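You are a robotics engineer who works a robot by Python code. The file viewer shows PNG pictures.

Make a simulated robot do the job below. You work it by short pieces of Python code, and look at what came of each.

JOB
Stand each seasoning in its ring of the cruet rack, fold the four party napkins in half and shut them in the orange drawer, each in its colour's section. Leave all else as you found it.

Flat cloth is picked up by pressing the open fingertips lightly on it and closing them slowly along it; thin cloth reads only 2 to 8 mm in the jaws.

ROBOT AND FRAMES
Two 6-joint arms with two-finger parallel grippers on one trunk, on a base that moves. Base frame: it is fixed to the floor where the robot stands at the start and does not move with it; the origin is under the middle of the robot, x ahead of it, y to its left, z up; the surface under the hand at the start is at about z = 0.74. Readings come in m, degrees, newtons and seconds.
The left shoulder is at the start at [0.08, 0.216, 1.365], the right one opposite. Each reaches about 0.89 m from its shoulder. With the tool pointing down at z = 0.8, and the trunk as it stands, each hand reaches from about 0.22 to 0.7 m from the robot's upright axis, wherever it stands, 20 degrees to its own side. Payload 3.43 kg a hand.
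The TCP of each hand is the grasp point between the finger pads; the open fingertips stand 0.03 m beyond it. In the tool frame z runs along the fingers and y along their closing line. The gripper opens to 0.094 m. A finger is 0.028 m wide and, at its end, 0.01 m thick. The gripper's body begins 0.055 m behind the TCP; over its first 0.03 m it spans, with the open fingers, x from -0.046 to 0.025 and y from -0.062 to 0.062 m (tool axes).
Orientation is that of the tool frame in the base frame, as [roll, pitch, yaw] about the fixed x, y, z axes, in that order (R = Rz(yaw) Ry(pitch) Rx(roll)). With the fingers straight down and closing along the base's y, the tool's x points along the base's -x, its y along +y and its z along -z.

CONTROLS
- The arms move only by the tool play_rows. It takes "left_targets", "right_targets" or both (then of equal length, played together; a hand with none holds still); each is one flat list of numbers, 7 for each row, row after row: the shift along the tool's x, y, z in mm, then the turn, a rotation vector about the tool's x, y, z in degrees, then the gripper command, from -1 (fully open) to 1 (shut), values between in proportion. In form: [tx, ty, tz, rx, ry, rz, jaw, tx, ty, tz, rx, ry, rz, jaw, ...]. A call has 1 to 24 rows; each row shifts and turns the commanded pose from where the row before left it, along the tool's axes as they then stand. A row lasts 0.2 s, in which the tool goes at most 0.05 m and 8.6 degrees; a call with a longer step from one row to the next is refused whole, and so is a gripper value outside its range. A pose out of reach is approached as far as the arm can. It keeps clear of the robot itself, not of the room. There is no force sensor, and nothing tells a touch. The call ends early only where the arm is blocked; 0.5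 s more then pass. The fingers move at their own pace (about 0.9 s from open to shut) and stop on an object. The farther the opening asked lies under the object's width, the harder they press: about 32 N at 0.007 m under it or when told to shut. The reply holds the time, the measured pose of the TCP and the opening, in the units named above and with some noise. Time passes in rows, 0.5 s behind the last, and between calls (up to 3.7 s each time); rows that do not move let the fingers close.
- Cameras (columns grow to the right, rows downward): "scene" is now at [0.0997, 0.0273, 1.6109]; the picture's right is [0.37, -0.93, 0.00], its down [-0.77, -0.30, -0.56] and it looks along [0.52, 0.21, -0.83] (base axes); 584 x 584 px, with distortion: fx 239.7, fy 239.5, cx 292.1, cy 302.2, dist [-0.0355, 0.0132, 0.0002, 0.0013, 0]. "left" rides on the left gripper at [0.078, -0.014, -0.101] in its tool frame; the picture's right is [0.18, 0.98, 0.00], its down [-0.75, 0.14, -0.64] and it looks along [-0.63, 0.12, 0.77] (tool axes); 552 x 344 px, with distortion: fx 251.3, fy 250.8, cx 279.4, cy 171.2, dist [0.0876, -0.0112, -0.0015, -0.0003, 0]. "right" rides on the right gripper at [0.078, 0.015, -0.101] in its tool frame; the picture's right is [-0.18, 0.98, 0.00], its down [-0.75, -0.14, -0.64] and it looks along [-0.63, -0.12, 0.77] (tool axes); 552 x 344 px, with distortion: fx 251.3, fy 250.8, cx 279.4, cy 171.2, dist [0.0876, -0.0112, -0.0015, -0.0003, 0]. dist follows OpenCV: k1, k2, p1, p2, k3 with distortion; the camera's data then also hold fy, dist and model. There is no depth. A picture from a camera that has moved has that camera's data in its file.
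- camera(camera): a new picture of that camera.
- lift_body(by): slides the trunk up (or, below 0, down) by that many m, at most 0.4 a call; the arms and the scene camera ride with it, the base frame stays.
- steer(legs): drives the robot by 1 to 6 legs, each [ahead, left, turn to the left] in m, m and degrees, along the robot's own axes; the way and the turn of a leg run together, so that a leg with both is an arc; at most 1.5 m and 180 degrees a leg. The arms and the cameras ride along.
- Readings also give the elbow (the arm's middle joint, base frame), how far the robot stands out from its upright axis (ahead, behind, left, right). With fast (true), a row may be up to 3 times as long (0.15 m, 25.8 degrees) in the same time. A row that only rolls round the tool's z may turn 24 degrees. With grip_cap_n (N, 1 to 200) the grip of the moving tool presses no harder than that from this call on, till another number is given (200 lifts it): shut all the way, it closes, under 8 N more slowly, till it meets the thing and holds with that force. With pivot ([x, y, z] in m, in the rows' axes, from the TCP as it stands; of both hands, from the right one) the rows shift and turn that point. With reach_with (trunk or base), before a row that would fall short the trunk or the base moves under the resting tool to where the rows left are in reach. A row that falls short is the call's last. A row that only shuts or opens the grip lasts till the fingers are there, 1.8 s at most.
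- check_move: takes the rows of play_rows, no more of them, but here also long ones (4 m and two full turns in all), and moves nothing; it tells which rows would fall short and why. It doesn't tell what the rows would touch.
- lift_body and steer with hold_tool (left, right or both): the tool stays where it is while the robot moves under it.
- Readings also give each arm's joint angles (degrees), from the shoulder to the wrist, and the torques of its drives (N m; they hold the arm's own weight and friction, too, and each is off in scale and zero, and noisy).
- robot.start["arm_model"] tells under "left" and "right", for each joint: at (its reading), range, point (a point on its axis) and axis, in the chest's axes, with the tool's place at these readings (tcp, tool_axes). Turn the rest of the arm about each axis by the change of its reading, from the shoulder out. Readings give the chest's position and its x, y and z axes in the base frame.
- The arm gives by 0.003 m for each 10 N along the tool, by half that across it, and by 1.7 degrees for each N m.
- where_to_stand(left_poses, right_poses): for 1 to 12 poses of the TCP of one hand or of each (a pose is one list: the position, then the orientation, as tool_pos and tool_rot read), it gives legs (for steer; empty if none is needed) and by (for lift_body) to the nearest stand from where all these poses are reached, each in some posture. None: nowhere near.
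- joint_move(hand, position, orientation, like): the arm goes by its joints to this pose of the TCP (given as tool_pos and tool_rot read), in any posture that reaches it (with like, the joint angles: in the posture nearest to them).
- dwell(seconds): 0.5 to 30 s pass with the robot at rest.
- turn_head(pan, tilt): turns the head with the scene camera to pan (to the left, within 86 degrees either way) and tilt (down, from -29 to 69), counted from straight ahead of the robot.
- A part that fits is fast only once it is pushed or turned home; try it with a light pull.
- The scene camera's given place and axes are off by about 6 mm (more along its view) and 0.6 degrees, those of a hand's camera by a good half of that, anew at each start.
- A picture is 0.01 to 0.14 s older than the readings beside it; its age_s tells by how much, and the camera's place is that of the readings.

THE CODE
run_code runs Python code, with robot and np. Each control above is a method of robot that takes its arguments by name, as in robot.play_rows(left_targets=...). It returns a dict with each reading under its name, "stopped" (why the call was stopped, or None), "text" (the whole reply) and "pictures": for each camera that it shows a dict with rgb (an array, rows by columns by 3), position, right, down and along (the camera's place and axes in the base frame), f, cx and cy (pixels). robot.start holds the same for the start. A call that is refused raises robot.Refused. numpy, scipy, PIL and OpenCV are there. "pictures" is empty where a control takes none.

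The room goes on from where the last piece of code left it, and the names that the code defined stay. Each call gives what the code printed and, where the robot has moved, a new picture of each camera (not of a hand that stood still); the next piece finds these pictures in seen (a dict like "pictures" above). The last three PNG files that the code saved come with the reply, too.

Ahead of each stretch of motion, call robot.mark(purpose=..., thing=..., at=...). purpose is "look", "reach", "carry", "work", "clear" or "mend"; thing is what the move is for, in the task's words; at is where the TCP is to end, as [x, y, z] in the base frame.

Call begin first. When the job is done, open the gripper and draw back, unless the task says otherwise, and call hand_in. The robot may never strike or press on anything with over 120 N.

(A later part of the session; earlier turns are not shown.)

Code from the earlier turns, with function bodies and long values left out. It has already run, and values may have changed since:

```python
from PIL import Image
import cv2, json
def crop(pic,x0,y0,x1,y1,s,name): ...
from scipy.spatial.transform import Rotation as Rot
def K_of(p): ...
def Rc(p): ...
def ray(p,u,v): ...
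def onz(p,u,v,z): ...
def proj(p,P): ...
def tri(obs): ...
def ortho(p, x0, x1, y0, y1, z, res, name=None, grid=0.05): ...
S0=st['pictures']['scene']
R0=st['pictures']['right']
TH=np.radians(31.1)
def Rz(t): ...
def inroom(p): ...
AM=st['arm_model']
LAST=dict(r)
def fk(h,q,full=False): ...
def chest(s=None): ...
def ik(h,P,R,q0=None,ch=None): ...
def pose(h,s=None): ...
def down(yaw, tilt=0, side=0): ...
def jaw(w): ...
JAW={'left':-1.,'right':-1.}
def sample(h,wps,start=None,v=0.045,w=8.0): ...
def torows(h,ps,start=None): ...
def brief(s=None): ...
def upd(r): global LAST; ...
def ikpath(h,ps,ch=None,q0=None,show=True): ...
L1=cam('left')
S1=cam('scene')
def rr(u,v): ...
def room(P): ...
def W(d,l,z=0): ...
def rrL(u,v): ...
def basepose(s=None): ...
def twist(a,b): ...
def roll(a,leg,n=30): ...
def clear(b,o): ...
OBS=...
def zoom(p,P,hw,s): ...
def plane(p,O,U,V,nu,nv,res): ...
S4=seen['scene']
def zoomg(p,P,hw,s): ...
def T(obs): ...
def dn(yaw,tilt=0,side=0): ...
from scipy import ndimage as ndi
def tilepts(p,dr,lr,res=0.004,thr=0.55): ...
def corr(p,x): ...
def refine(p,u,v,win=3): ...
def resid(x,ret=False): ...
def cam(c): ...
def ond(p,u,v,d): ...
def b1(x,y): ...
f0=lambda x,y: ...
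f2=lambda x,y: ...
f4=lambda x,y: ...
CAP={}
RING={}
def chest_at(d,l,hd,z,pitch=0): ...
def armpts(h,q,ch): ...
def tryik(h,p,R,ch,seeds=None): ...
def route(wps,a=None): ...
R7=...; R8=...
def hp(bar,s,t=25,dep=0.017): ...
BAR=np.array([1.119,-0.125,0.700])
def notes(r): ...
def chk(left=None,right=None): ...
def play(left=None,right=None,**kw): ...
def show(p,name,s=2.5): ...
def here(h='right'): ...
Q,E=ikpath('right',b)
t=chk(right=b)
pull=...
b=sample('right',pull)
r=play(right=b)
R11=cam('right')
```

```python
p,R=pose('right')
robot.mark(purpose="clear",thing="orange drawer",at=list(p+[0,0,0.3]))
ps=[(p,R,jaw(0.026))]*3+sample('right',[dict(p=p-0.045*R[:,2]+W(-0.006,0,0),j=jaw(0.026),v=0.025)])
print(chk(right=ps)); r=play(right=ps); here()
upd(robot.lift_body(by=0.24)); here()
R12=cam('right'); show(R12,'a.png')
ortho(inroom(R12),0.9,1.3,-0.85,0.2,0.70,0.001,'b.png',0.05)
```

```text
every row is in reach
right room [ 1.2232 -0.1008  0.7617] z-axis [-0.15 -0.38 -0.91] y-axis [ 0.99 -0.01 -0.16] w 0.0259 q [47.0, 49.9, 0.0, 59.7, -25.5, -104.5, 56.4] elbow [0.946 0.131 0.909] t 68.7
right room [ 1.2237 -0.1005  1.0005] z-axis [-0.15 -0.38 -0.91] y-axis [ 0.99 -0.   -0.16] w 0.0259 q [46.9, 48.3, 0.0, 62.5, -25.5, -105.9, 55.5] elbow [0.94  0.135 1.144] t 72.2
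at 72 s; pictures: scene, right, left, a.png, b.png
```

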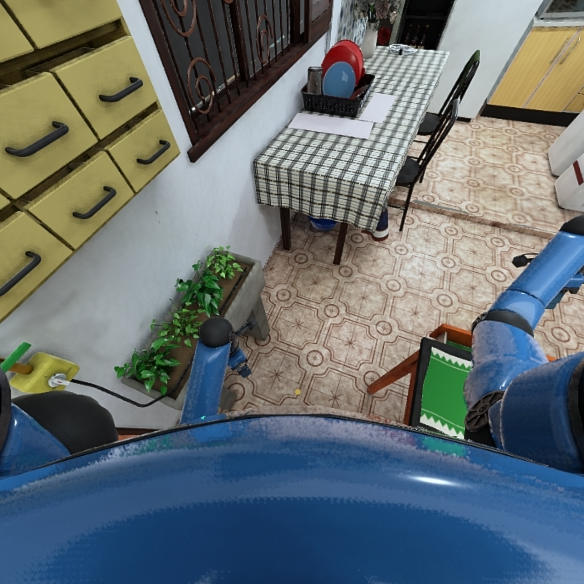

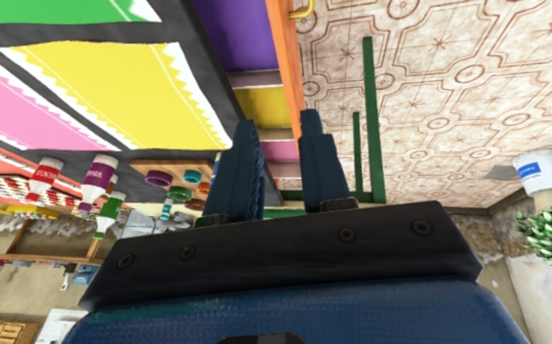

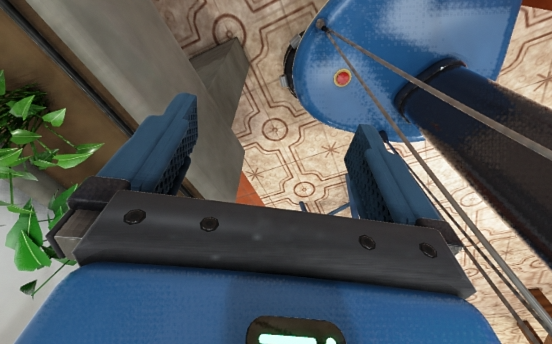

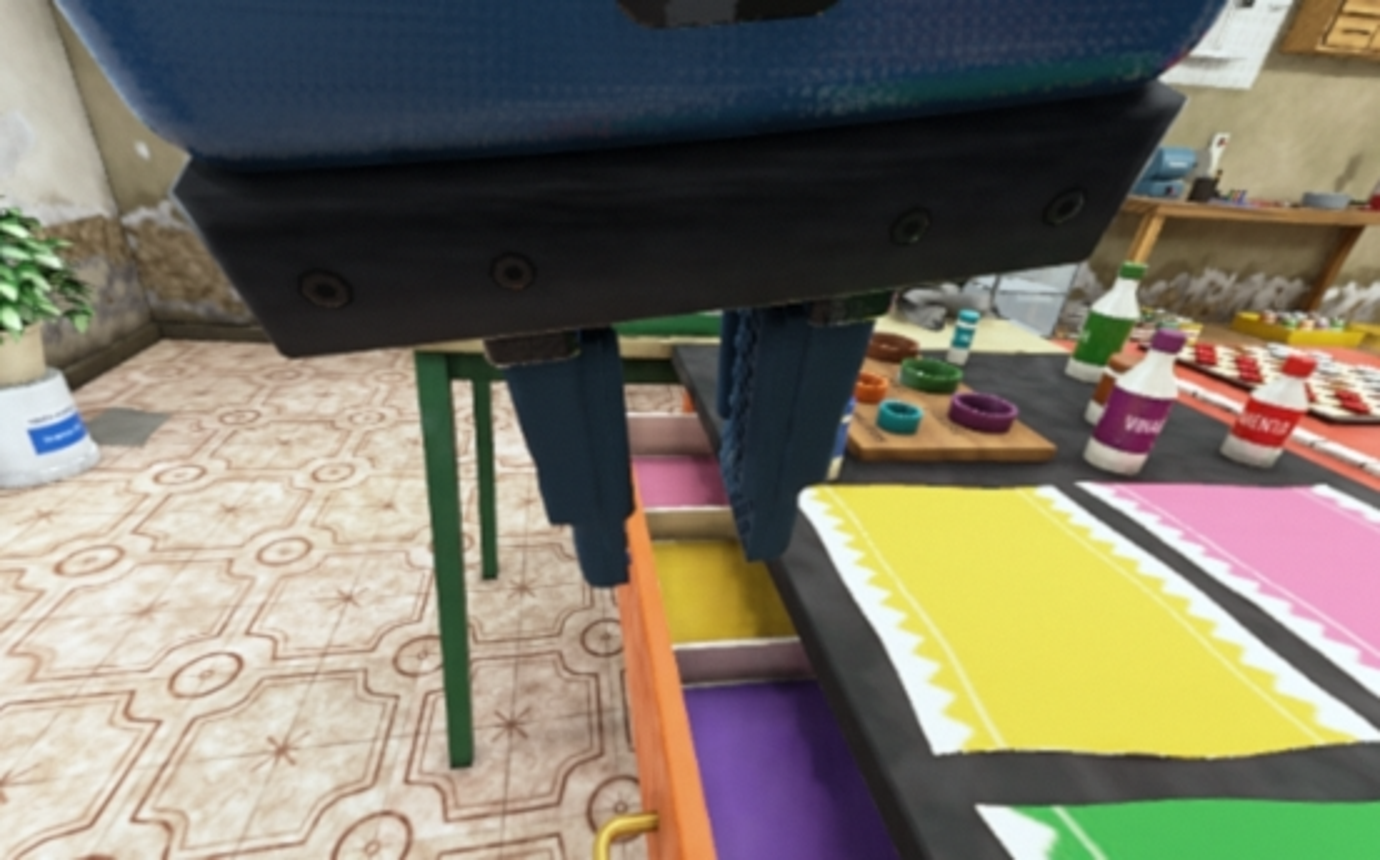

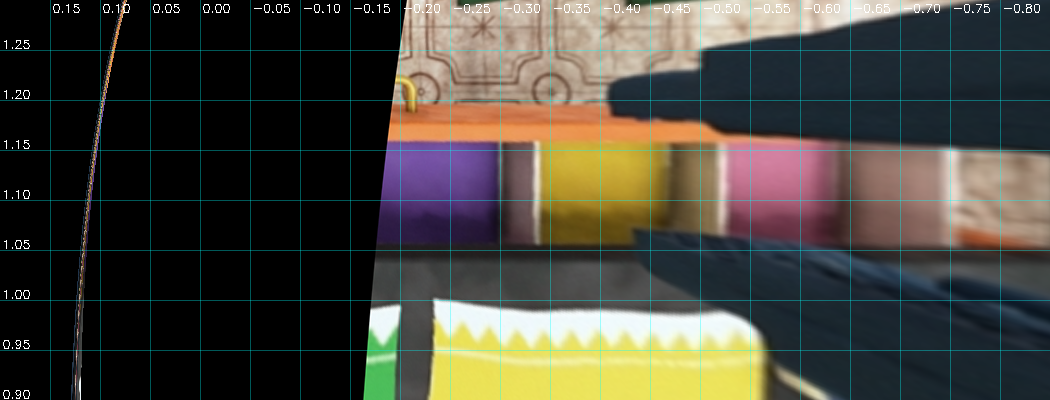

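```python
for n,(u,v) in dict(div_mid_top=(730,643),div_mid_bot=(740,681),div3_top=(690,509),div3_bot=(690,537),side_top=(660,415),side_bot=(660,456)).items():
    q=inroom(R12); d_=ray(q,*rr(u,v)); print(n,[np.round(q['position']+d_*(l-q['position'][1])/d_[1],3) for l in ({'div_m':(-0.325,),'div3_':(-0.505,),'side_':(-0.685,)}[n[:5]])])
c,A=chest()
def probe(h,pc,zdir,n=12):
    # fingertips pointing along zdir (chest axes), TCP at pc (chest axes)
    z=A@(np.array(zdir,float)/np.linalg.norm(zdir)); best=None
    for ro in (0,90,-90):
        y=np.cross(z,[0,0,1.]);y/=np.linalg.norm(y);x=np.cross(y,z);R=np.stack([x,y,z],1)@Rz(np.radians(ro))
        for R_ in (R,R@Rz(np.pi)):
            q,e=ik(h,c+A@np.array(pc),R_)
            if e<0.5 and (best is None or abs(q[6]-LAST[h+'_joint angles'][6])<best[0]): best=(abs(q[6]-LAST[h+'_joint angles'][6]),R_,q)
    if best is None: return 'no ik'
    return chk(**{h:sample(h,[dict(p=c+A@np.array(pc),R=best[1],n=n)])})[:170]
for pc,zd in (((0.2,0.05,-0.45),(-0.6,-0.6,-0.5)),((0.12,0.0,-0.45),(-0.6,-0.6,-0.5)),((0.05,0.0,-0.45),(-0.6,-0.6,-0.5)),((0.2,0.05,-0.3),(-0.5,-0.8,-0.3)),((0.12,0.0,-0.3),(-0.5,-0.8,-0.3)),((0.05,0,-0.6),(-0.5,-0.5,-0.7)),((0.0,0,-0.6),(-0.5,-0.5,-0.7))):
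    print(pc,probe('left',pc,zd))
```

```text
div_mid_top [array([ 1.117, -0.325,  0.712])]
div_mid_bot [array([ 1.104, -0.325,  0.671])]
div3_top [array([ 1.113, -0.505,  0.711])]
div3_bot [array([ 1.109, -0.505,  0.676])]
side_top [array([ 1.118, -0.685,  0.73 ])]
side_bot [array([ 1.113, -0.685,  0.671])]
(0.2, 0.05, -0.45) no ik
(0.12, 0.0, -0.45) left hand would fall short: row 10, 11, 12 (row 10: the arm would meet the robot's body; short by 0.009 m and 3.0 degrees; no clear posture reaches the last pose from her
(0.05, 0.0, -0.45) left hand would fall short: row 8, 9, 10, 11, 12 (row 8: the arm would meet the robot's body; short by 0.023 m and 7.0 degrees; no clear posture reaches the last pose fro
(0.2, 0.05, -0.3) no ik
(0.12, 0.0, -0.3) left hand would fall short: row 10, 11, 12 (row 10: the arm would meet the robot's body; short by 0.011 m and 3.0 degrees; no clear posture reaches the last pose from her
(0.05, 0, -0.6) left hand would fall short: row 8, 9, 10, 11, 12 (row 8: the arm would meet the robot's body; short by 0.024 m and 6.0 degrees; no clear posture reaches the last pose fro
(0.0, 0, -0.6) left hand would fall short: row 3, 4, 5, 6, 7, 8, 9, 10, 11, 12 (row 3: joint 5, 6 at its end (1 is at the shoulder); short by 0.012 m and 3.0 degrees; no clear posture r
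at 72 s; pictures: scene
```

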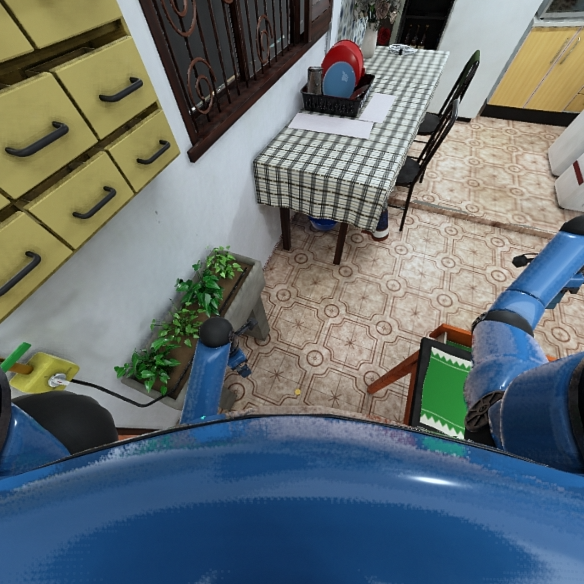

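```python
def P6(p,R): return [*map(float,W(*p)),*map(float,Rot.from_matrix(R).as_euler('xyz',degrees=True))]
for p,R in (((0.914,-0.7225,0.87),dn(-44,60)),((0.914,-0.7225,0.87),dn(-44,75)),((0.82,-0.51,0.9),dn(-40,45)),((1.018,-0.6025,0.85),dn(-35,70)),((1.10,-0.58,0.93),dn(-30,80)),((1.05,-0.5,0.93),dn(-30,80))):
    w=robot.where_to_stand(right_poses=[P6(p,R)]); 
    if w.get('legs') is not None:
        a_=basepose()
        for l in w['legs']: a_=roll(a_,l)[-1]
        print(p,np.round(a_,3),w['by'],w['legs'])
    else: print(p,w['text'])
C=W(0.39,-0.3,0.05)
Image.fromarray(np.hstack([zoomg(p,C,30,6) for p in (S0,S1,R0)])).save('a.png')
T([(S0,336.5,347.5),(R0,361.5,165)])
```

```text
(0.914, -0.7225, 0.87) [ 0.141 -0.046 21.8  ] -0.3 [[-0.525, -0.3, 0.0]]
(0.914, -0.7225, 0.87) [ 0.141 -0.046 21.8  ] -0.4 [[-0.525, -0.3, 0.0]]
(0.82, -0.51, 0.9) [ 0.154  0.121 21.8  ] -0.3 [[-0.45, -0.15, 0.0]]
(1.018, -0.6025, 0.85) legs: None
by: None
(1.1, -0.58, 0.93) legs: None
by: None
(1.05, -0.5, 0.93) [ 0.141 -0.046 21.8  ] -0.4 [[-0.525, -0.3, 0.0]]
[ 0.4346 -0.2614  0.7458] [[-0.8, 0.3], [-1.9, 2.0]]
at 72 s; pictures: scene, a.png
```

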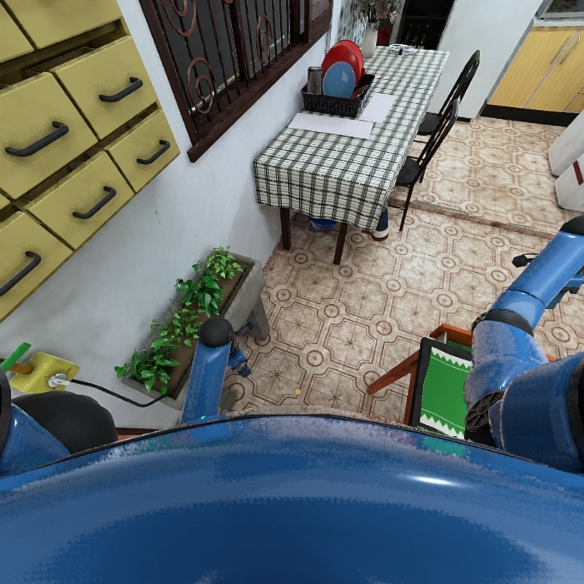

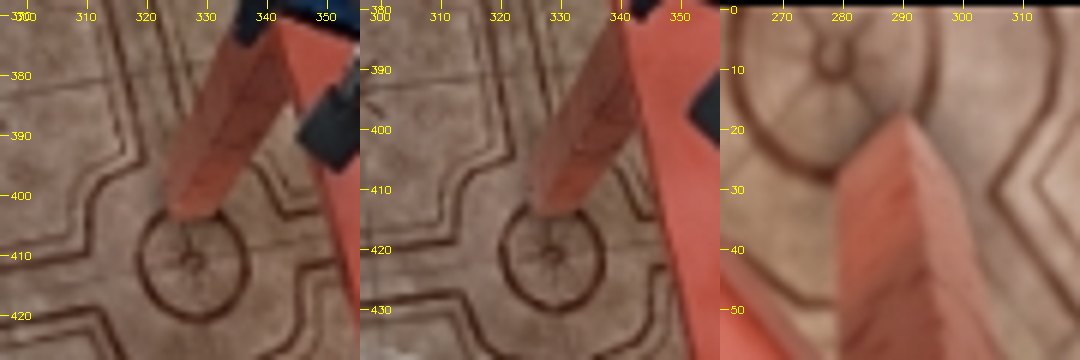

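```python
print('red leg',[room(onz(R0,u,v,0)) for u,v in ((290.5,17),(279.5,29),(298,27))],[room(onz(S0,u,v,0)) for u,v in ((324,404),(331.5,403.5),(323,397))])
def sideview(p,xy,hw=0.05,h0=0.775,h1=0.945,res=0.0004):
    q=inroom(p); v=np.array([*xy,0])-q['position']; v[2]=0; v/=np.linalg.norm(v); U=np.array([v[1],-v[0],0])
    im=plane(q,np.array([*xy,h1])-U*hw,U,[0,0,-1],int(2*hw/res),int((h1-h0)/res),res)
    for z in np.arange(0.78,h1,0.01):
        y=int((h1-z)/res); cv2.line(im,(0,y),(8,y),(255,255,0),1); cv2.putText(im,'%.2f'%z,(9,y+3),0,.3,(255,255,0),1)
    for s in np.arange(-0.04,0.041,0.01):
        x=int((s+hw)/res); cv2.line(im,(x,im.shape[0]-(14 if abs(s)<1e-6 else 7)),(x,im.shape[0]),(255,255,0),1)
    return im
Image.fromarray(np.vstack([np.hstack([sideview(p,CAP[k][:2]) for p,k in ((R12,'purple'),(R12,'red'),(R12,'green'),(R12,'teal'),(R7,'blue'))]),np.hstack([sideview(p,CAP[k][:2]) for p,k in ((R8,'purple'),(R8,'red'),(R7,'green'),(S0,'brown'),(R7,'orange'))])])).save('a.png')
a=[ortho(inroom(p),0.76,0.97,-0.78,-0.44,0.824,0.0005) for p in (S0,S4,R12,R7)]
Image.fromarray(np.vstack([np.hstack(a[:2]),np.hstack(a[2:])])).save('b.png')
```

```text
red leg [array([ 0.3706, -0.2829,  0.    ]), array([ 0.3714, -0.3322,  0.    ]), array([ 0.4089, -0.282 ,  0.    ])] [array([ 0.3715, -0.2859,  0.    ]), array([ 0.3661, -0.3333,  0.    ]), array([ 0.414 , -0.2901,  0.    ])]
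at 72 s; pictures: a.png, b.png
```

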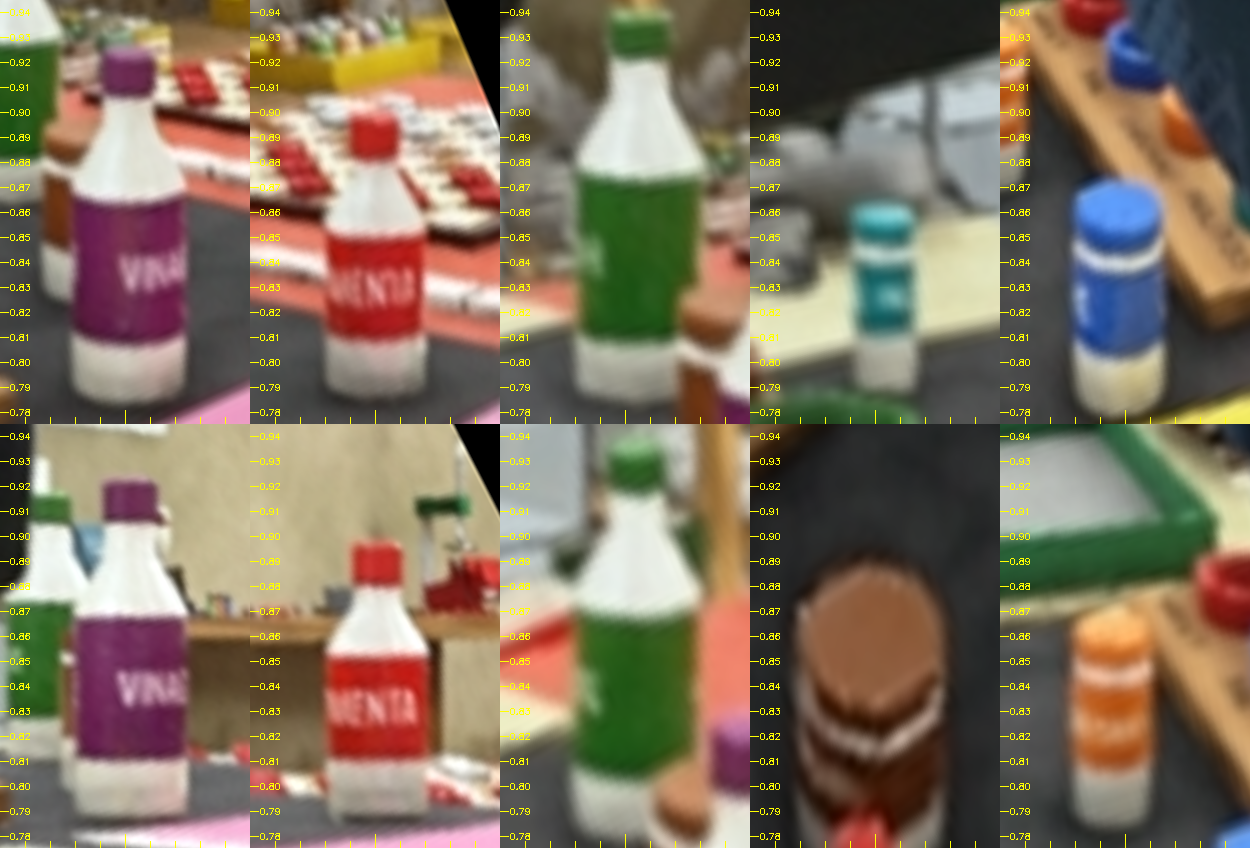

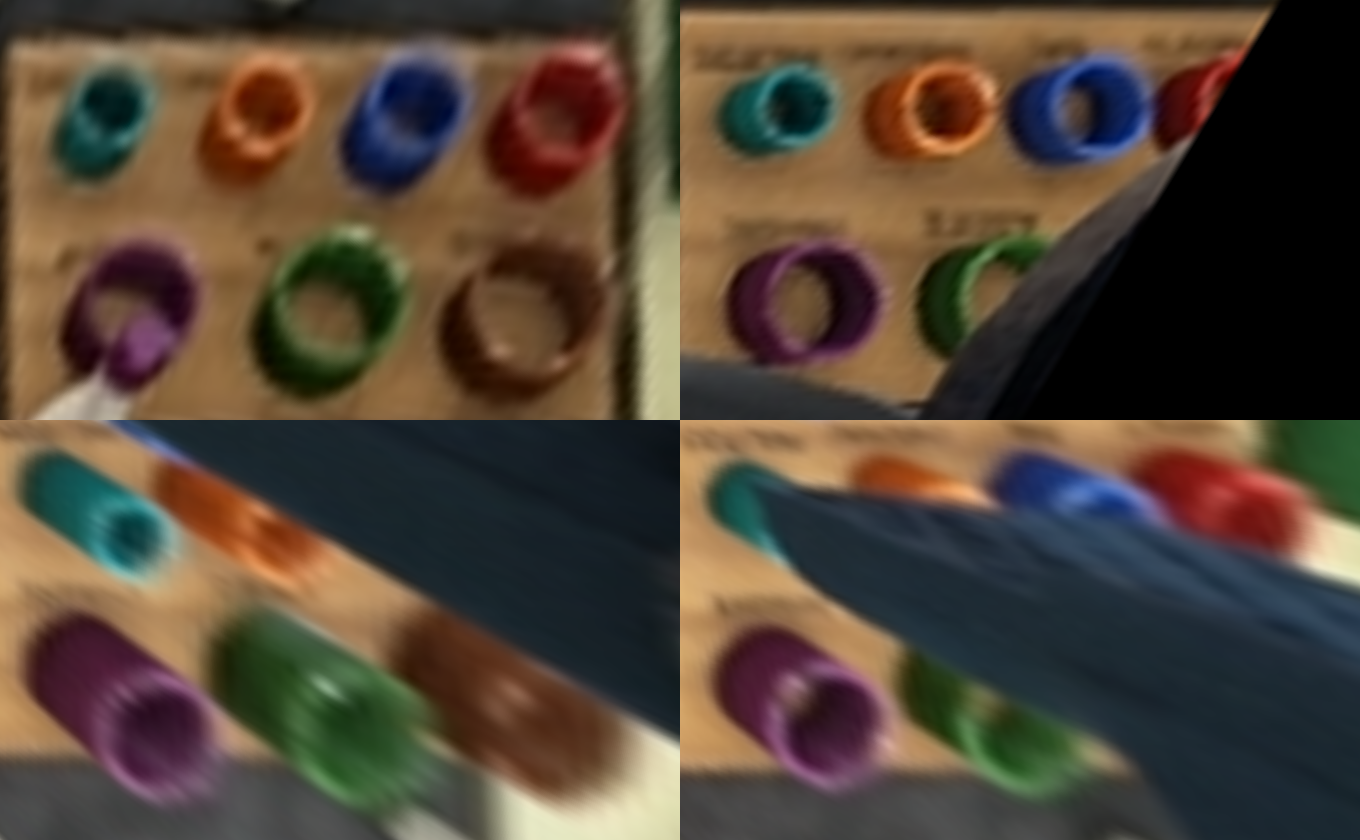

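```python
ZTAB=0.788; ZB=0.803; ZR=0.824
SEA=dict(red=dict(r=.020,hb=.067,h=.109,rc=.010),blue=dict(r=.0175,hb=.074,h=.074,rc=.0175),orange=dict(r=.0155,hb=.077,h=.077,rc=.0155),teal=dict(r=.0125,hb=.072,h=.072,rc=.0125),
 brown=dict(r=.029,hb=.071,h=.071,rc=.029),green=dict(r=.025,hb=.093,h=.149,rc=.0115),purple=dict(r=.0225,hb=.083,h=.133,rc=.0105))
POS={k:np.array([*CAP[k][:2],ZTAB]) for k in SEA}
POS['teal'][:2]=[0.7005,-0.735]; POS['green'][:2]=[0.5385,-0.688]; POS['purple'][:2]=[0.712,-0.453]; POS['orange'][0]=1.023; POS['blue'][0]=1.018
RG_={k:np.array([*RING[k][:2]]) for k in SEA}; RG_['green'][:]=[0.8175,-0.6085]; RG_['red'][:]=[0.915,-0.7235]
def cyl(P,c,r,z0,z1):
    dr=np.hypot(P[:,0]-c[0],P[:,1]-c[1])-r; dz=np.maximum(z0-P[:,2],P[:,2]-z1)
    return np.where((dr<0)&(dz<0),np.maximum(dr,dz),np.hypot(np.maximum(dr,0),np.maximum(dz,0)))
def box(P,lo,hi):
    q=np.maximum(np.array(lo)-P,P-np.array(hi)); return np.linalg.norm(np.maximum(q,0),axis=1)+np.minimum(q.max(1),0)
DR=[0.10]
def world(P,pos,skip=()):
    D={}
    for k,s in SEA.items():
        D['ring_'+k]=cyl(P,RG_[k],s['r']+0.009,ZB,ZR)
        if k in skip: continue
        c=pos[k]; d=np.minimum(cyl(P,c,s['r'],c[2],c[2]+s['hb']),cyl(P,c,s['rc'],c[2],c[2]+s['h']))
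        if s['h']>s['hb']: d=np.minimum(d,cyl(P,c,(s['r']+s['rc'])/2+.002,c[2],c[2]+s['hb']+0.015))
        D[k]=d
    D['table']=box(P,[0.47,-0.787,0.76],[1.09,0.132,ZTAB]); D['board']=box(P,[0.765,-0.762,ZTAB],[0.967,-0.457,ZB])
    D['yg']=box(P,[0.48,-1.39,0.75],[1.46,-0.795,0.79]); D['tray']=box(P,[0.9,-1.07,0.79],[1.45,-0.81,0.83]); D['redtab']=box(P,[-0.25,-1.0,0.7],[0.445,-0.257,0.75])
    o=DR[0]; D['front']=box(P,[1.068+o,-0.712,0.65],[1.086+o,0.056,0.755])
    for i,(l,zt_,th) in enumerate(((0.033,0.73,.006),(-0.148,0.712,.003),(-0.328,0.712,.003),(-0.508,0.712,.003),(-0.69,0.73,.006))): D['wall%d'%i]=box(P,[0.7,l-th,0.66],[1.068+o,l+th,zt_])
    D['dfloor']=box(P,[0.7,-0.69,0.65],[1.068+o,0.033,0.671])
    return D
def boxpts(lo,hi,st_=0.008):
    g=[np.linspace(a_,b_,max(2,int(np.ceil((b_-a_)/st_))+1)) for a_,b_ in zip(lo,hi)]; P=np.stack(np.meshgrid(*g,indexing='ij'),-1).reshape(-1,3)
    return P[((np.abs(P-lo)<1e-9)|(np.abs(P-hi)<1e-9)).any(1)]
BODY=np.vstack([boxpts([-.046,-.062,-.085],[.025,.062,-.055],.012),boxpts([-.046,-.058,-.135],[.032,.058,-.085],.014)])
def fingerpts(w):
    o=[]
    for s in (1,-1):
        for z0,z1,t_,hx in ((0.008,0.03,.010,.014),(-.04,0.008,.019,.014),(-.055,-.04,.023,.016)):
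            P=boxpts([-hx,w/2,z0],[hx,w/2+t_,z1]); P[:,1]*=s; o.append(P)
    return np.vstack(o)
def clearance(h,p,R,w,pos,q=None,ch=None,held=None,skipw=()):
    # p in room axes, R in base axes
    Rr=Rz(-TH)@R; out={}
    def add(tag,P,rad,skip):
        for k,d in world(P,pos,skip).items():
            if k in skipw: continue
            v=float((d-rad).min())
            if v<0.03: out[tag+':'+k]=round(v,3)
    add('fing',p+fingerpts(w)@Rr.T,0,(held,)); add('body',p+BODY@Rr.T,0,())
    sy=0.016 if h=='right' else -0.015
    add('cam',p+np.array([[.085,sy,-.11],[.06,sy,-.125]])@Rr.T,np.array([.022,.012]),())
    add('wrist',p+np.array([[0,0,z] for z in (-.15,-.18,-.205)])@Rr.T,.045,())
    if q is not None:
        s,e,wr,_=armpts(h,q,ch or chest()); t_=np.linspace(0,1,14)[:,None]
        add('fore',e+(wr-e)*t_,.045,()); add('elbow',e[None],.065,()); add('upper',s+(e-s)*t_,.058,())
    return out
def minc(o): return min(o.values()) if o else 0.03
GH=dict(red=.056,blue=.058,orange=.060,teal=.058,brown=.058,green=.086,purple=.076)
ORDER=['red','blue','orange','teal','brown','green','purple']
BST=(0.19,-0.03,35)
def search(k,pos,zs,stand=BST,tilts=(25,30,35,40,45,50,55),verbose=True):
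    ch=chest_at(*stand,zs); sh=room(ch[0]+ch[1]@np.array(AM['right']['point'][1])); res=[]
    for t in tilts:
        row=[]
        for c,z0 in ((pos[k],ZTAB),(RG_[k],ZB)):
            p=np.array([c[0],c[1],z0+GH[k]]); az=np.degrees(np.arctan2(p[1]-sh[1],p[0]-sh[0])); best=None
            pos2=dict(pos); pos2[k]=np.array([c[0],c[1],z0])
            for da in (0,12,-12,24,-24):
                R=dn(az+da,t); q,e=tryik('right',p,R,ch,[[stand[2]-az,30,0,80,0,-70,0]])
                if e>0.5: continue
                o=clearance('right',p,R,2*SEA[k]['r']+0.018,pos2,q,ch,held=k); sc=min(minc({a_:b_ for a_,b_ in o.items() if not a_.startswith('fing:ring_'+k)}),0.018)-abs(da)*1e-5
                if best is None or sc>best[0]: best=(sc,round(az+da),np.round(q),{a_:b_ for a_,b_ in o.items() if b_<0.018})
            row.append(best)
        if all(row): res.append((t,row))
    return res
pos=dict(POS)
for k in ORDER:
    for zs in (1.18,1.27):
        res=search(k,pos,zs); res.sort(key=lambda x:-min(x[1][0][0],x[1][1][0])+x[0]*1e-5)
        for t,row in res[:2]: print(k,zs,'tilt',t,[(b[1],list(map(int,b[2])),b[3]) for b in row])
        if not res: print(k,zs,'none')
    pos[k]=np.array([*RG_[k],ZB])
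```

```text
red 1.18 tilt 50 [(-60, [95, -20, 0, 145, 0, -74, 0], {'body:red': 0.014}), (-46, [81, 50, 0, 50, 0, -50, 0], {'fing:ring_red': 0.006, 'body:red': 0.014})]
red 1.18 tilt 55 [(-60, [95, -24, 0, 144, 0, -65, 0], {'body:red': 0.017}), (-46, [81, 47, 0, 53, 0, -45, 0], {'fing:ring_red': 0.008, 'body:red': 0.017, 'cam:ring_green': 0.006, 'fore:purple': 0.01})]
red 1.27 none
blue 1.18 tilt 30 [(-24, [59, 45, 0, 65, 0, -80, 0], {}), (-66, [73, 54, 0, 50, -14, -77, 28], {'fing:ring_blue': 0.004})]
blue 1.18 tilt 35 [(-24, [59, 42, 0, 69, 0, -76, 0], {}), (-66, [73, 50, 0, 55, -16, -75, 28], {'fing:ring_blue': 0.004})]
blue 1.27 tilt 45 [(-24, [59, 34, 0, 63, 0, -52, 0], {}), (-66, [72, 43, 0, 49, -26, -54, 38], {'fing:ring_blue': 0.006})]
blue 1.27 tilt 50 [(-24, [59, 31, 0, 65, 0, -46, 0], {}), (-66, [71, 41, 0, 51, -30, -50, 41], {'fing:ring_blue': 0.008})]
orange 1.18 tilt 55 [(-34, [69, 48, 0, 49, 0, -42, 0], {'cam:ring_teal': -0.005, 'cam:board': 0.016, 'fore:purple': 0.016}), (-61, [65, 31, 0, 82, -28, -65, 32], {'fing:blue': 0.017, 'fing:ring_orange': 0.011})]
orange 1.27 none
teal 1.18 tilt 25 [(-61, [96, 41, 0, 73, 0, -90, 0], {}), (-32, [67, 38, 0, 82, 0, -95, 0], {'fing:ring_teal': 0.004})]
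teal 1.18 tilt 30 [(-61, [96, 38, 0, 78, 0, -86, 0], {}), (-32, [67, 35, 0, 86, 0, -91, 0], {'fing:ring_teal': 0.004})]
teal 1.27 tilt 25 [(-61, [96, 38, 0, 63, 0, -76, 0], {}), (-32, [67, 34, 0, 74, 0, -82, 0], {'fing:ring_teal': 0.004})]
teal 1.27 tilt 30 [(-61, [96, 35, 0, 67, 0, -72, 0], {}), (-32, [67, 30, 0, 77, 0, -78, 0], {'fing:ring_teal': 0.004})]
brown 1.18 tilt 50 [(-57, [92, -2, 0, 129, 0, -77, 0], {}), (-51, [86, 35, 0, 78, 0, -63, 0], {'fing:ring_brown': 0.007})]
brown 1.18 tilt 55 [(-57, [92, -5, 0, 129, 0, -69, 0], {}), (-51, [86, 32, 0, 80, 0, -57, 0], {'fing:ring_brown': 0.009})]
brown 1.27 tilt 30 [(-57, [92, 3, 0, 115, 0, -87, 0], {}), (-51, [86, 44, 0, 53, 0, -67, 0], {'fing:ring_brown': 0.004})]
brown 1.27 tilt 35 [(-57, [92, 0, 0, 116, 0, -81, 0], {}), (-51, [86, 41, 0, 58, 0, -63, 0], {'fing:ring_brown': 0.004})]
green 1.18 tilt 45 [(-85, [104, 17, 0, 113, -11, -86, 12], {'body:green': 0.004, 'elbow:table': 0.004, 'upper:table': 0.011}), (-46, [81, 28, 0, 98, 0, -81, 0], {'body:green': 0.004, 'cam:purple': 0.016})]
green 1.18 tilt 35 [(-85, [105, 23, 0, 109, -9, -97, 11], {'body:green': 0.002, 'elbow:table': 0.013}), (-46, [81, 34, 0, 93, 0, -91, 0], {'body:green': 0.002})]
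green 1.27 tilt 55 [(-85, [103, 6, 0, 104, -17, -58, 19], {'body:green': 0.01}), (-34, [85, 19, 0, 90, 16, -56, -19], {'body:green': 0.01})]
green 1.27 tilt 50 [(-85, [103, 9, 0, 104, -14, -65, 17], {'body:green': 0.008}), (-46, [81, 20, 0, 91, 0, -61, 0], {'body:green': 0.008, 'cam:purple': 0.01})]
purple 1.18 tilt 45 [(-41, [76, 1, 0, 133, 0, -88, 0], {'body:purple': 0.008, 'elbow:table': 0.002, 'upper:table': 0.009}), (-14, [81, 21, 0, 108, 22, -89, -24], {'body:purple': 0.008, 'elbow:table': 0.001, 'upper:table': 0.008})]
purple 1.18 tilt 50 [(-41, [76, -3, 0, 133, 0, -81, 0], {'body:purple': 0.011, 'elbow:table': 0.015}), (-14, [82, 18, 0, 109, 25, -83, -26], {'body:purple': 0.011, 'fore:table': 0.014, 'elbow:table': -0.006, 'upper:table': 0.001})]
purple 1.27 tilt 55 [(-41, [76, -12, 0, 122, 0, -55, 0], {'body:purple': 0.015}), (-38, [73, 7, 0, 104, 0, -56, 0], {'body:purple': 0.015})]
purple 1.27 tilt 50 [(-41, [76, -9, 0, 122, 0, -63, 0], {'body:purple': 0.011}), (-38, [73, 10, 0, 104, 0, -63, 0], {'body:purple': 0.011})]
at 72 s; pictures: none, as the robot has not moved
```

```python
def inbase(p,s):
    c,A=chest(s); h=c[2]/A[2,2]; o=c-A[:,2]*h; q=dict(p); q['position']=A.T@(p['position']-o)
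    for k in ('right','down','along'): q[k]=A.T@p[k]
    return q
L12=cam('left'); B12=inbase(L12,LAST); B1=dict(L1)
X,res=tri([(B1,360.5,41),(B12,342,77.7)]); print('estop',X,res)
X,res=tri([(B1,395.5,99),]*2+[(B1,395.5,99)]) if 0 else (None,None)
for n,(a_,b_) in dict(block1=((304,47),(288.5,89)),block2=((317,8),(294.5,48))).items(): print(n,tri([(B1,*a_),(B12,*b_)]))
Image.fromarray(np.hstack([zoomg(B1,[0.1,0.2,0.2],90,4),zoomg(B12,[0.1,0.2,0.2],90,4)])).save('a.png')
ortho(B12,-0.4,0.4,-0.35,0.45,0.27,0.0008,'b.png',0.05)
```

```text
estop [0.08447742 0.14576548 0.27118425] [array([-0.1, -0. ]), array([0.1, 0. ])]
block1 (array([0.18813261, 0.26748355, 0.30532086]), [array([4. , 2.1]), array([-4.4, -2.2])])
block2 (array([0.2411425 , 0.18635827, 0.29898284]), [array([1.3, 1.4]), array([-1.5, -1.4])])
at 72 s; pictures: a.png, b.png
```

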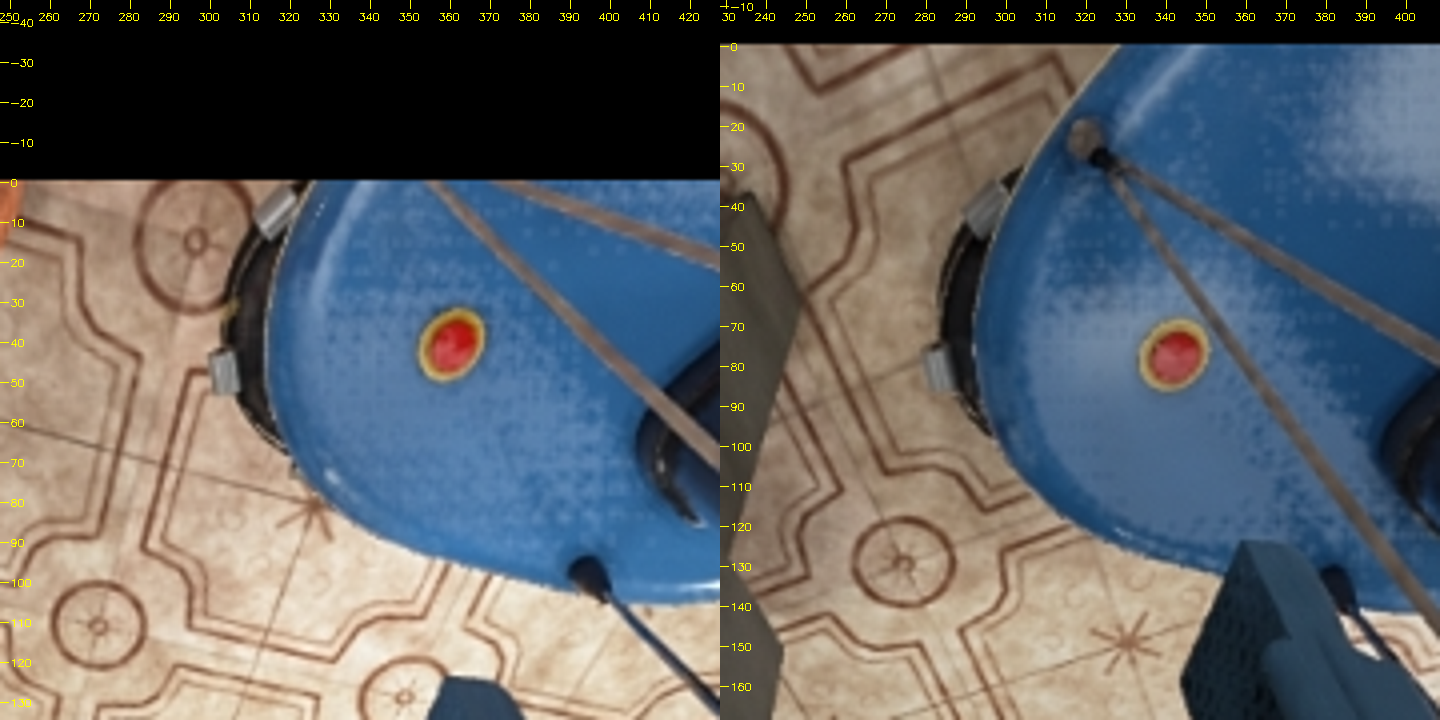

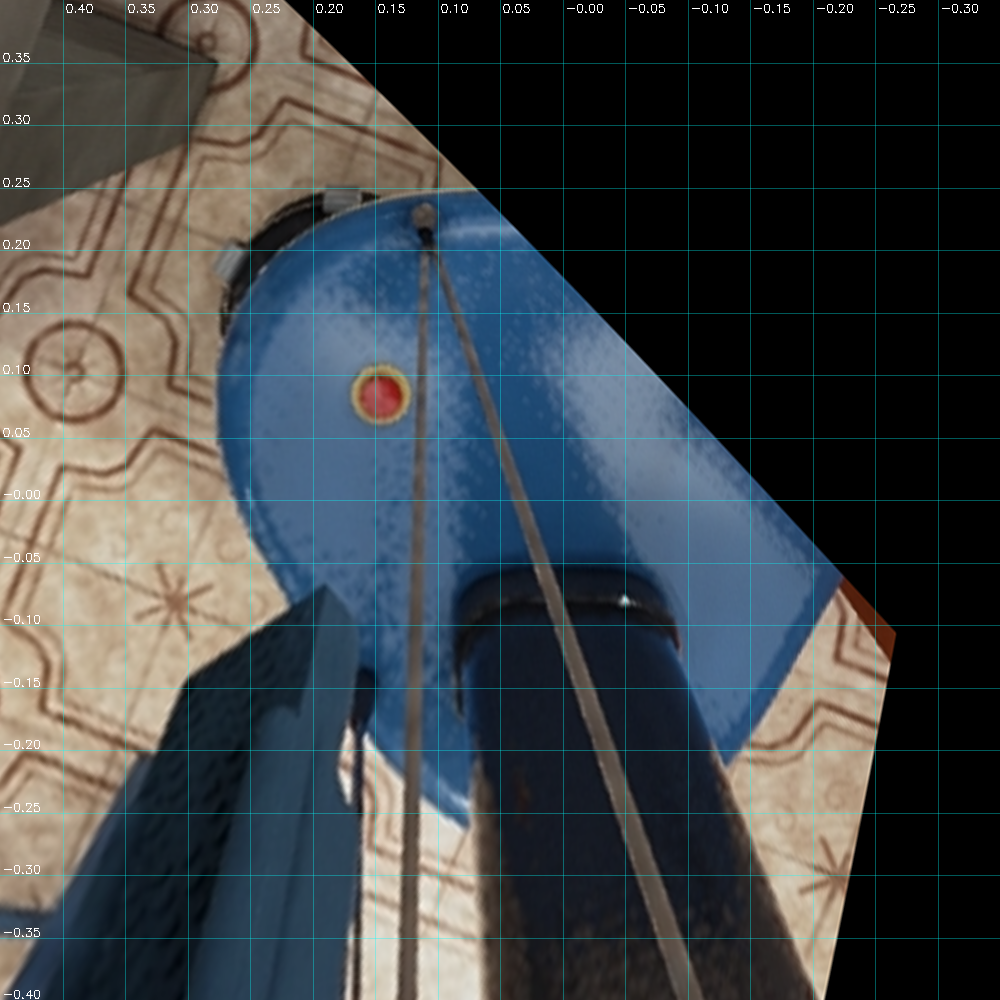

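```python
bp=basepose()
def relpose(d,l,z,az,tilt,frm,to):
    # a pose wanted at stand `frm`, expressed for the robot now at stand `to`
    v=Rz(np.radians(to[2]-frm[2]))@np.array([d-frm[0],l-frm[1],0]); return W(to[0]+v[0],to[1]+v[1],z),dn(az+to[2]-frm[2],tilt)
p,R=relpose(0.545,-0.43,1.0,-58,50,(0.19,-0.03,38),bp)
p=p+W(0.035,-0.025,0)
ps=sample('right',[dict(p=p,R=R,j=jaw(0.066))]); ikpath('right',ps); t=chk(right=ps); print(room(p),t)
OBS.update(red=(0.37,-0.283),red2=(0.41,-0.283),red3=(0.37,-0.33))
wps=[(0.49,0.462,22),(0.36,0.47,22),(0.22,0.37,24),(0.13,0.2,30),(0.13,0.02,38)]
legs=route(wps)
for w in wps: print(round(np.hypot(max(0.492-w[0],0),max(w[1]-0.122,0)),3),round(np.hypot(w[0]+0.05,w[1]-0.65),3))
if 'short' not in t:
    robot.mark(purpose="reach",thing="red seasoning (pimenta)",at=list(W(0.553,-0.4635,0.844)))
    r=play(right=ps); here()
    t0=LAST['t']; r=upd(robot.steer(legs=legs)); print(notes(r),r['stopped'],basepose(),LAST['t']-t0,room(LAST['chest position']),LAST['chest axes'][2]); here()
```

```text
right rows 10 max err 0.5 at 9 qmin [  48.  -25.    0.   79.  -30. -110.   -4.] qmax [101.  39.   0. 147.   5. -70.  50.] end [101. -25.   0. 147.   5. -70.  -4.]
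[ 0.7809 -0.0804  1.    ] right hand would fall short: row 9, 10 (row 9: the arm would meet the robot's body; short by 0.044 m and 3.0 degrees; no clear posture reaches the last pose from here; it does with the base 0.0 m ahead and 0.1 to the left; it does with the tool turned by [5.0, 25.0, -16.0] degrees about the base axes; with reach_with the robot looks for a place from which the rows are in reach)
{'stool1': 0.119, 'legN': 0.027, 'legN2': 0.048, 'tub1': 0.096, 'tub2': 0.146, 'red': 0.087, 'nut': 0.069, 'legN3': 0.046, 'red2': 0.104, 'red3': 0.132} nut centre 0.340
0.34 0.572
0.372 0.448
0.368 0.389
0.37 0.485
0.362 0.655
at 72 s; pictures: scene
```

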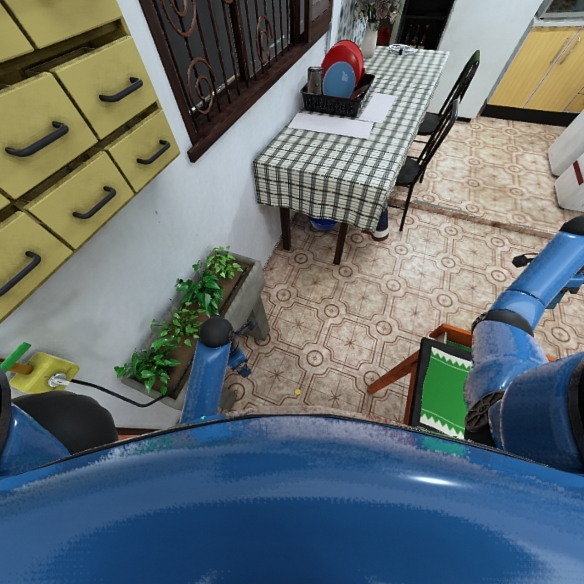

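```python
c,A=chest()
def jpath(h,q1,n=12):
    q0=np.array(LAST[h+'_joint angles']); out=[]
    for s in np.linspace(0,1,n+1)[1:]:
        P,R=fk(h,q0+(np.array(q1)-q0)*s); out.append((c+A@P,A@R,JAW[h]))
    return out
lim={}
for q1 in (30,50,65,80,95,104):
    lo,hi=-45,20
    for it in range(6):
        m=(lo+hi)/2; t=chk(right=jpath('right',[q1,m,0,115,0,-70,0]))
        if 'short' in t: lo=m
        else: hi=m
    lim[q1]=round(hi,1)
print(lim)
```

```text
{30: -18.6, 50: -13.5, 65: -12.5, 80: -13.5, 95: -13.5, 104: -12.5}
at 72 s; pictures: scene
```

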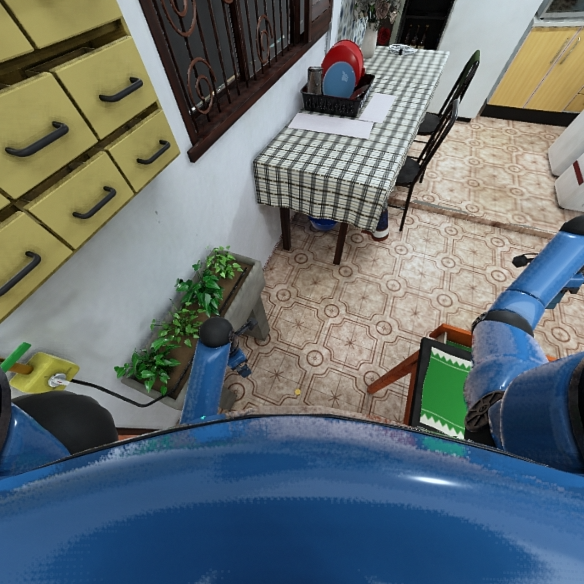

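```python
AM['right']['range'][1]=[-11.5,124.]
B0=(0.125,0.08,30)
p,R=relpose(0.545,-0.45,1.0,-58,45,B0,bp); p=p+W(0.035,-0.025,0)
ps=sample('right',[dict(p=p,R=R,j=jaw(0.066))]); ikpath('right',ps); t=chk(right=ps); print(room(p),t)
wps=[(0.49,0.462,22),(0.36,0.47,22),(0.22,0.37,24),(0.135,0.21,27),B0]
legs=route(wps)
if 'short' not in t:
    robot.mark(purpose="reach",thing="red seasoning (pimenta)",at=list(W(0.553,-0.4635,0.844)))
    r=play(right=ps); here()
    t0=LAST['t']; r=upd(robot.steer(legs=legs)); print(notes(r),r['stopped'],basepose(),LAST['t']-t0,room(LAST['chest position']),LAST['chest axes'][2]); here()
```

```text
right rows 8 max err 0.0 at 6 qmin [  49.    1.    0.   78.  -27. -107.    1.] qmax [ 88.  40.   0. 128.   1. -83.  48.] end [ 88.   1.   0. 128.   1. -83.   1.]
[ 0.8917 -0.1817  1.    ] every row is in reach
{'stool1': 0.119, 'legN': 0.026, 'legN2': 0.048, 'tub1': 0.096, 'tub2': 0.146, 'red': 0.13, 'nut': 0.069, 'legN3': 0.045, 'red2': 0.146, 'red3': 0.174} nut centre 0.340
right room [ 0.89   -0.1781  0.9978] z-axis [ 0.29 -0.65 -0.7 ] y-axis [0.92 0.4  0.  ] w 0.0656 q [87.5, 0.0, 0.0, 128.7, 0.4, -81.5, 1.1] elbow [0.688 0.226 0.993] t 75.0
[] None [ 0.1244  0.0885 29.5   ] 6.0 [0.1219 0.0836 1.3545] [0.0007, -0.0012, 1.0]
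right room [ 0.5721 -0.4678  0.9985] z-axis [ 0.38 -0.6  -0.7 ] y-axis [0.85 0.52 0.01] w 0.0656 q [84.8, 3.4, 0.0, 120.7, -2.3, -78.6, 3.2] elbow [ 0.334 -0.111  0.998] t 81.0
at 81 s; pictures: scene, right, left
```

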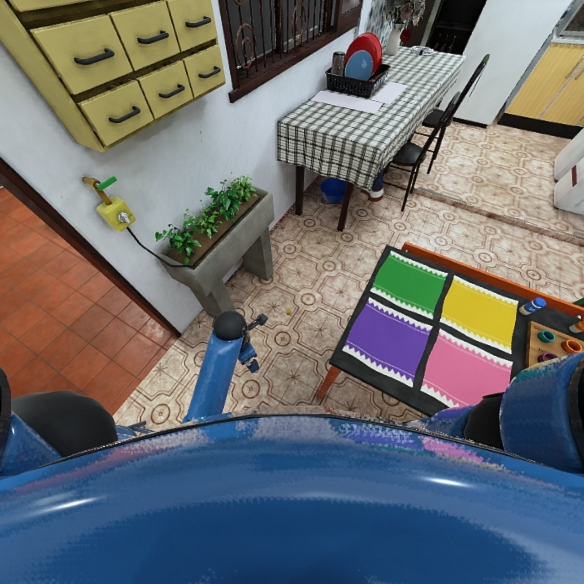

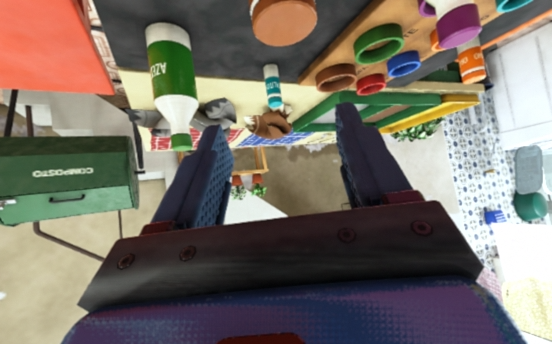

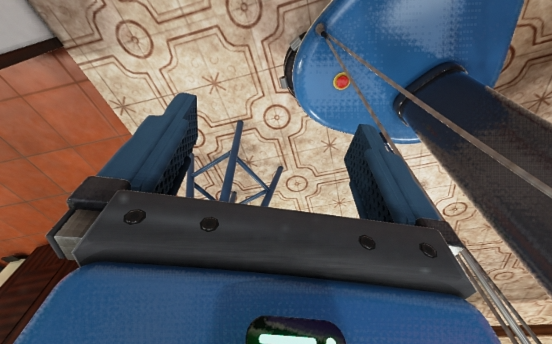

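```python
from scipy.optimize import minimize
R13=cam('right')
def gradmap(p,sig=0.8):
    key='_g%g'%sig
    if key not in p:
        im=np.sqrt(p['rgb'].astype(np.float32)/255)
        p[key]=(np.stack([ndi.gaussian_filter(im[...,c],sig,order=(0,1)) for c in range(3)],-1),np.stack([ndi.gaussian_filter(im[...,c],sig,order=(1,0)) for c in range(3)],-1))
    return p[key]
def circ(c,r,z,q=None,part='all',n=48):
    if part=='all': a=np.linspace(0,2*np.pi,n,endpoint=False)
    else:
        a0=np.arctan2(q['position'][1]-c[1],q['position'][0]-c[0]); a=a0+np.radians(np.linspace(-70,70,n//2))+(np.pi if part=='back' else 0)
    return np.stack([c[0]+r*np.cos(a),c[1]+r*np.sin(a),np.full(len(a),z)],1),np.stack([-np.sin(a),np.cos(a),0*a],1)
def sil(c,r,z0,z1,q,n=14):
    v=q['position'][:2]-np.array(c[:2]); a0=np.arctan2(v[1],v[0]); b=np.arccos(min(.99,r/np.linalg.norm(v))); P=[]
    for a in (a0+b,a0-b): P+=[[c[0]+r*np.cos(a),c[1]+r*np.sin(a),z] for z in np.linspace(z0,z1,n)]
    return np.array(P),np.tile([0,0,1.],(2*n,1))
def handmask(p):
    return p.get('_mask')
def score(curves,q,src,sig):
    P=np.vstack([c[0] for c in curves]);Tn=np.vstack([c[1] for c in curves])
    uv=proj(q,P); t=proj(q,P+1e-4*Tn)-uv; t/=np.linalg.norm(t,axis=1,keepdims=True)+1e-12
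    gx,gy=gradmap(src,sig); H,Wd=gx.shape[:2]; ok=(uv[:,0]>1)&(uv[:,0]<Wd-2)&(uv[:,1]>1)&(uv[:,1]<H-2)
    u=uv.astype(np.float32)[None]
    GX=np.stack([ndi.map_coordinates(gx[...,c],[uv[:,1],uv[:,0]],order=1) for c in range(3)],1); GY=np.stack([ndi.map_coordinates(gy[...,c],[uv[:,1],uv[:,0]],order=1) for c in range(3)],1)
    g=np.linalg.norm(GX*(-t[:,1:2])+GY*t[:,0:1],axis=1); return float((np.sqrt(g+1e-4)*ok).sum())
def fit(model,x0,pics,free,step=0.002,sigs=(1.6,0.8),prior=None):
    x=np.array(x0,float); qs=[inroom({k:v for k,v in p.items() if k[0]!='_'}) for p in pics]; free=list(free)
    for sig in sigs:
        def f(y):
            z=x.copy(); z[free]=y; return -sum(score(model(z,q),q,p,sig) for q,p in zip(qs,pics))+(prior(z) if prior else 0)
        y0=x[free]; s=minimize(f,y0,method='Nelder-Mead',options=dict(initial_simplex=np.vstack([y0,y0+step*np.eye(len(y0))]),xatol=3e-5,fatol=1e-3,maxfev=900)); x[free]=s.x; step/=2
    return x
def overlay(model,x,p,size=420,extra=None,rot=None):
    q=inroom(p); cs=model(np.array(x),q); uv=proj(q,np.vstack([c[0] for c in cs])); lo,hi=uv.min(0),uv.max(0); m=(lo+hi)/2; hw=max(hi-lo)*0.65+6; s=size/(2*hw)
    M=np.array([[s,0,size/2-s*m[0]],[0,s,size/2-s*m[1]]]); im=cv2.warpAffine(np.ascontiguousarray(p['rgb']),M,(size,size),flags=cv2.INTER_CUBIC)
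    for u,v in uv*s+M[:,2]: cv2.circle(im,(int(round(u*8)),int(round(v*8))),8,(0,255,255),-1,cv2.LINE_AA,3)
    return np.ascontiguousarray(im[::-1,::-1]) if (p['rgb'].shape[0]==344 if rot is None else rot) else im
def ringmodel(x,q):   # d,l,r_in,wall,z_top,z_board
    return [circ(x,x[2],x[4]),circ(x,x[2]+x[3],x[4],q,'back'),circ(x,x[2]+x[3],x[4],q,'front',24),circ(x,x[2]+x[3],x[5],q,'front'),sil(x,x[2]+x[3],x[5],x[4],q,5)]
def botmodel(x,q):    # d,l,r,z0,z_label_lo,z_label_hi,r_cap,z_top
    cs=[sil(x,x[2],x[3]+.004,x[5],q),circ(x,x[2],x[3],q,'front',32),circ(x,x[2],x[4],q,'front',32),circ(x,x[2],x[5],q,'front',32),sil(x,x[6],x[7]-.012,x[7]-.001,q,5)]
    cs.append(circ(x,x[6],x[7],q,'back' if q['position'][2]>x[7] else 'front',24)); return cs
robot.mark(purpose="reach",thing="red seasoning (pimenta)",at=list(W(0.553,-0.4635,0.844)))
pre=W(0.553-0.03,-0.4635+0.048,0.975)
ps=sample('right',[dict(p=pre,R=dn(-58,47))]); ch=chest(); ikpath('right',ps); print(chk(right=ps))
show(R13,'a.png')
```

```text
right rows 2 max err 0.0 at 1 qmin [ 85. -10.   0. 126.  -2. -76.   1.] qmax [ 87.  -3.   0. 130.  -1. -72.   2.] end [ 87. -10.   0. 130.  -1. -72.   1.]
every row is in reach
at 81 s; pictures: scene, a.png
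```

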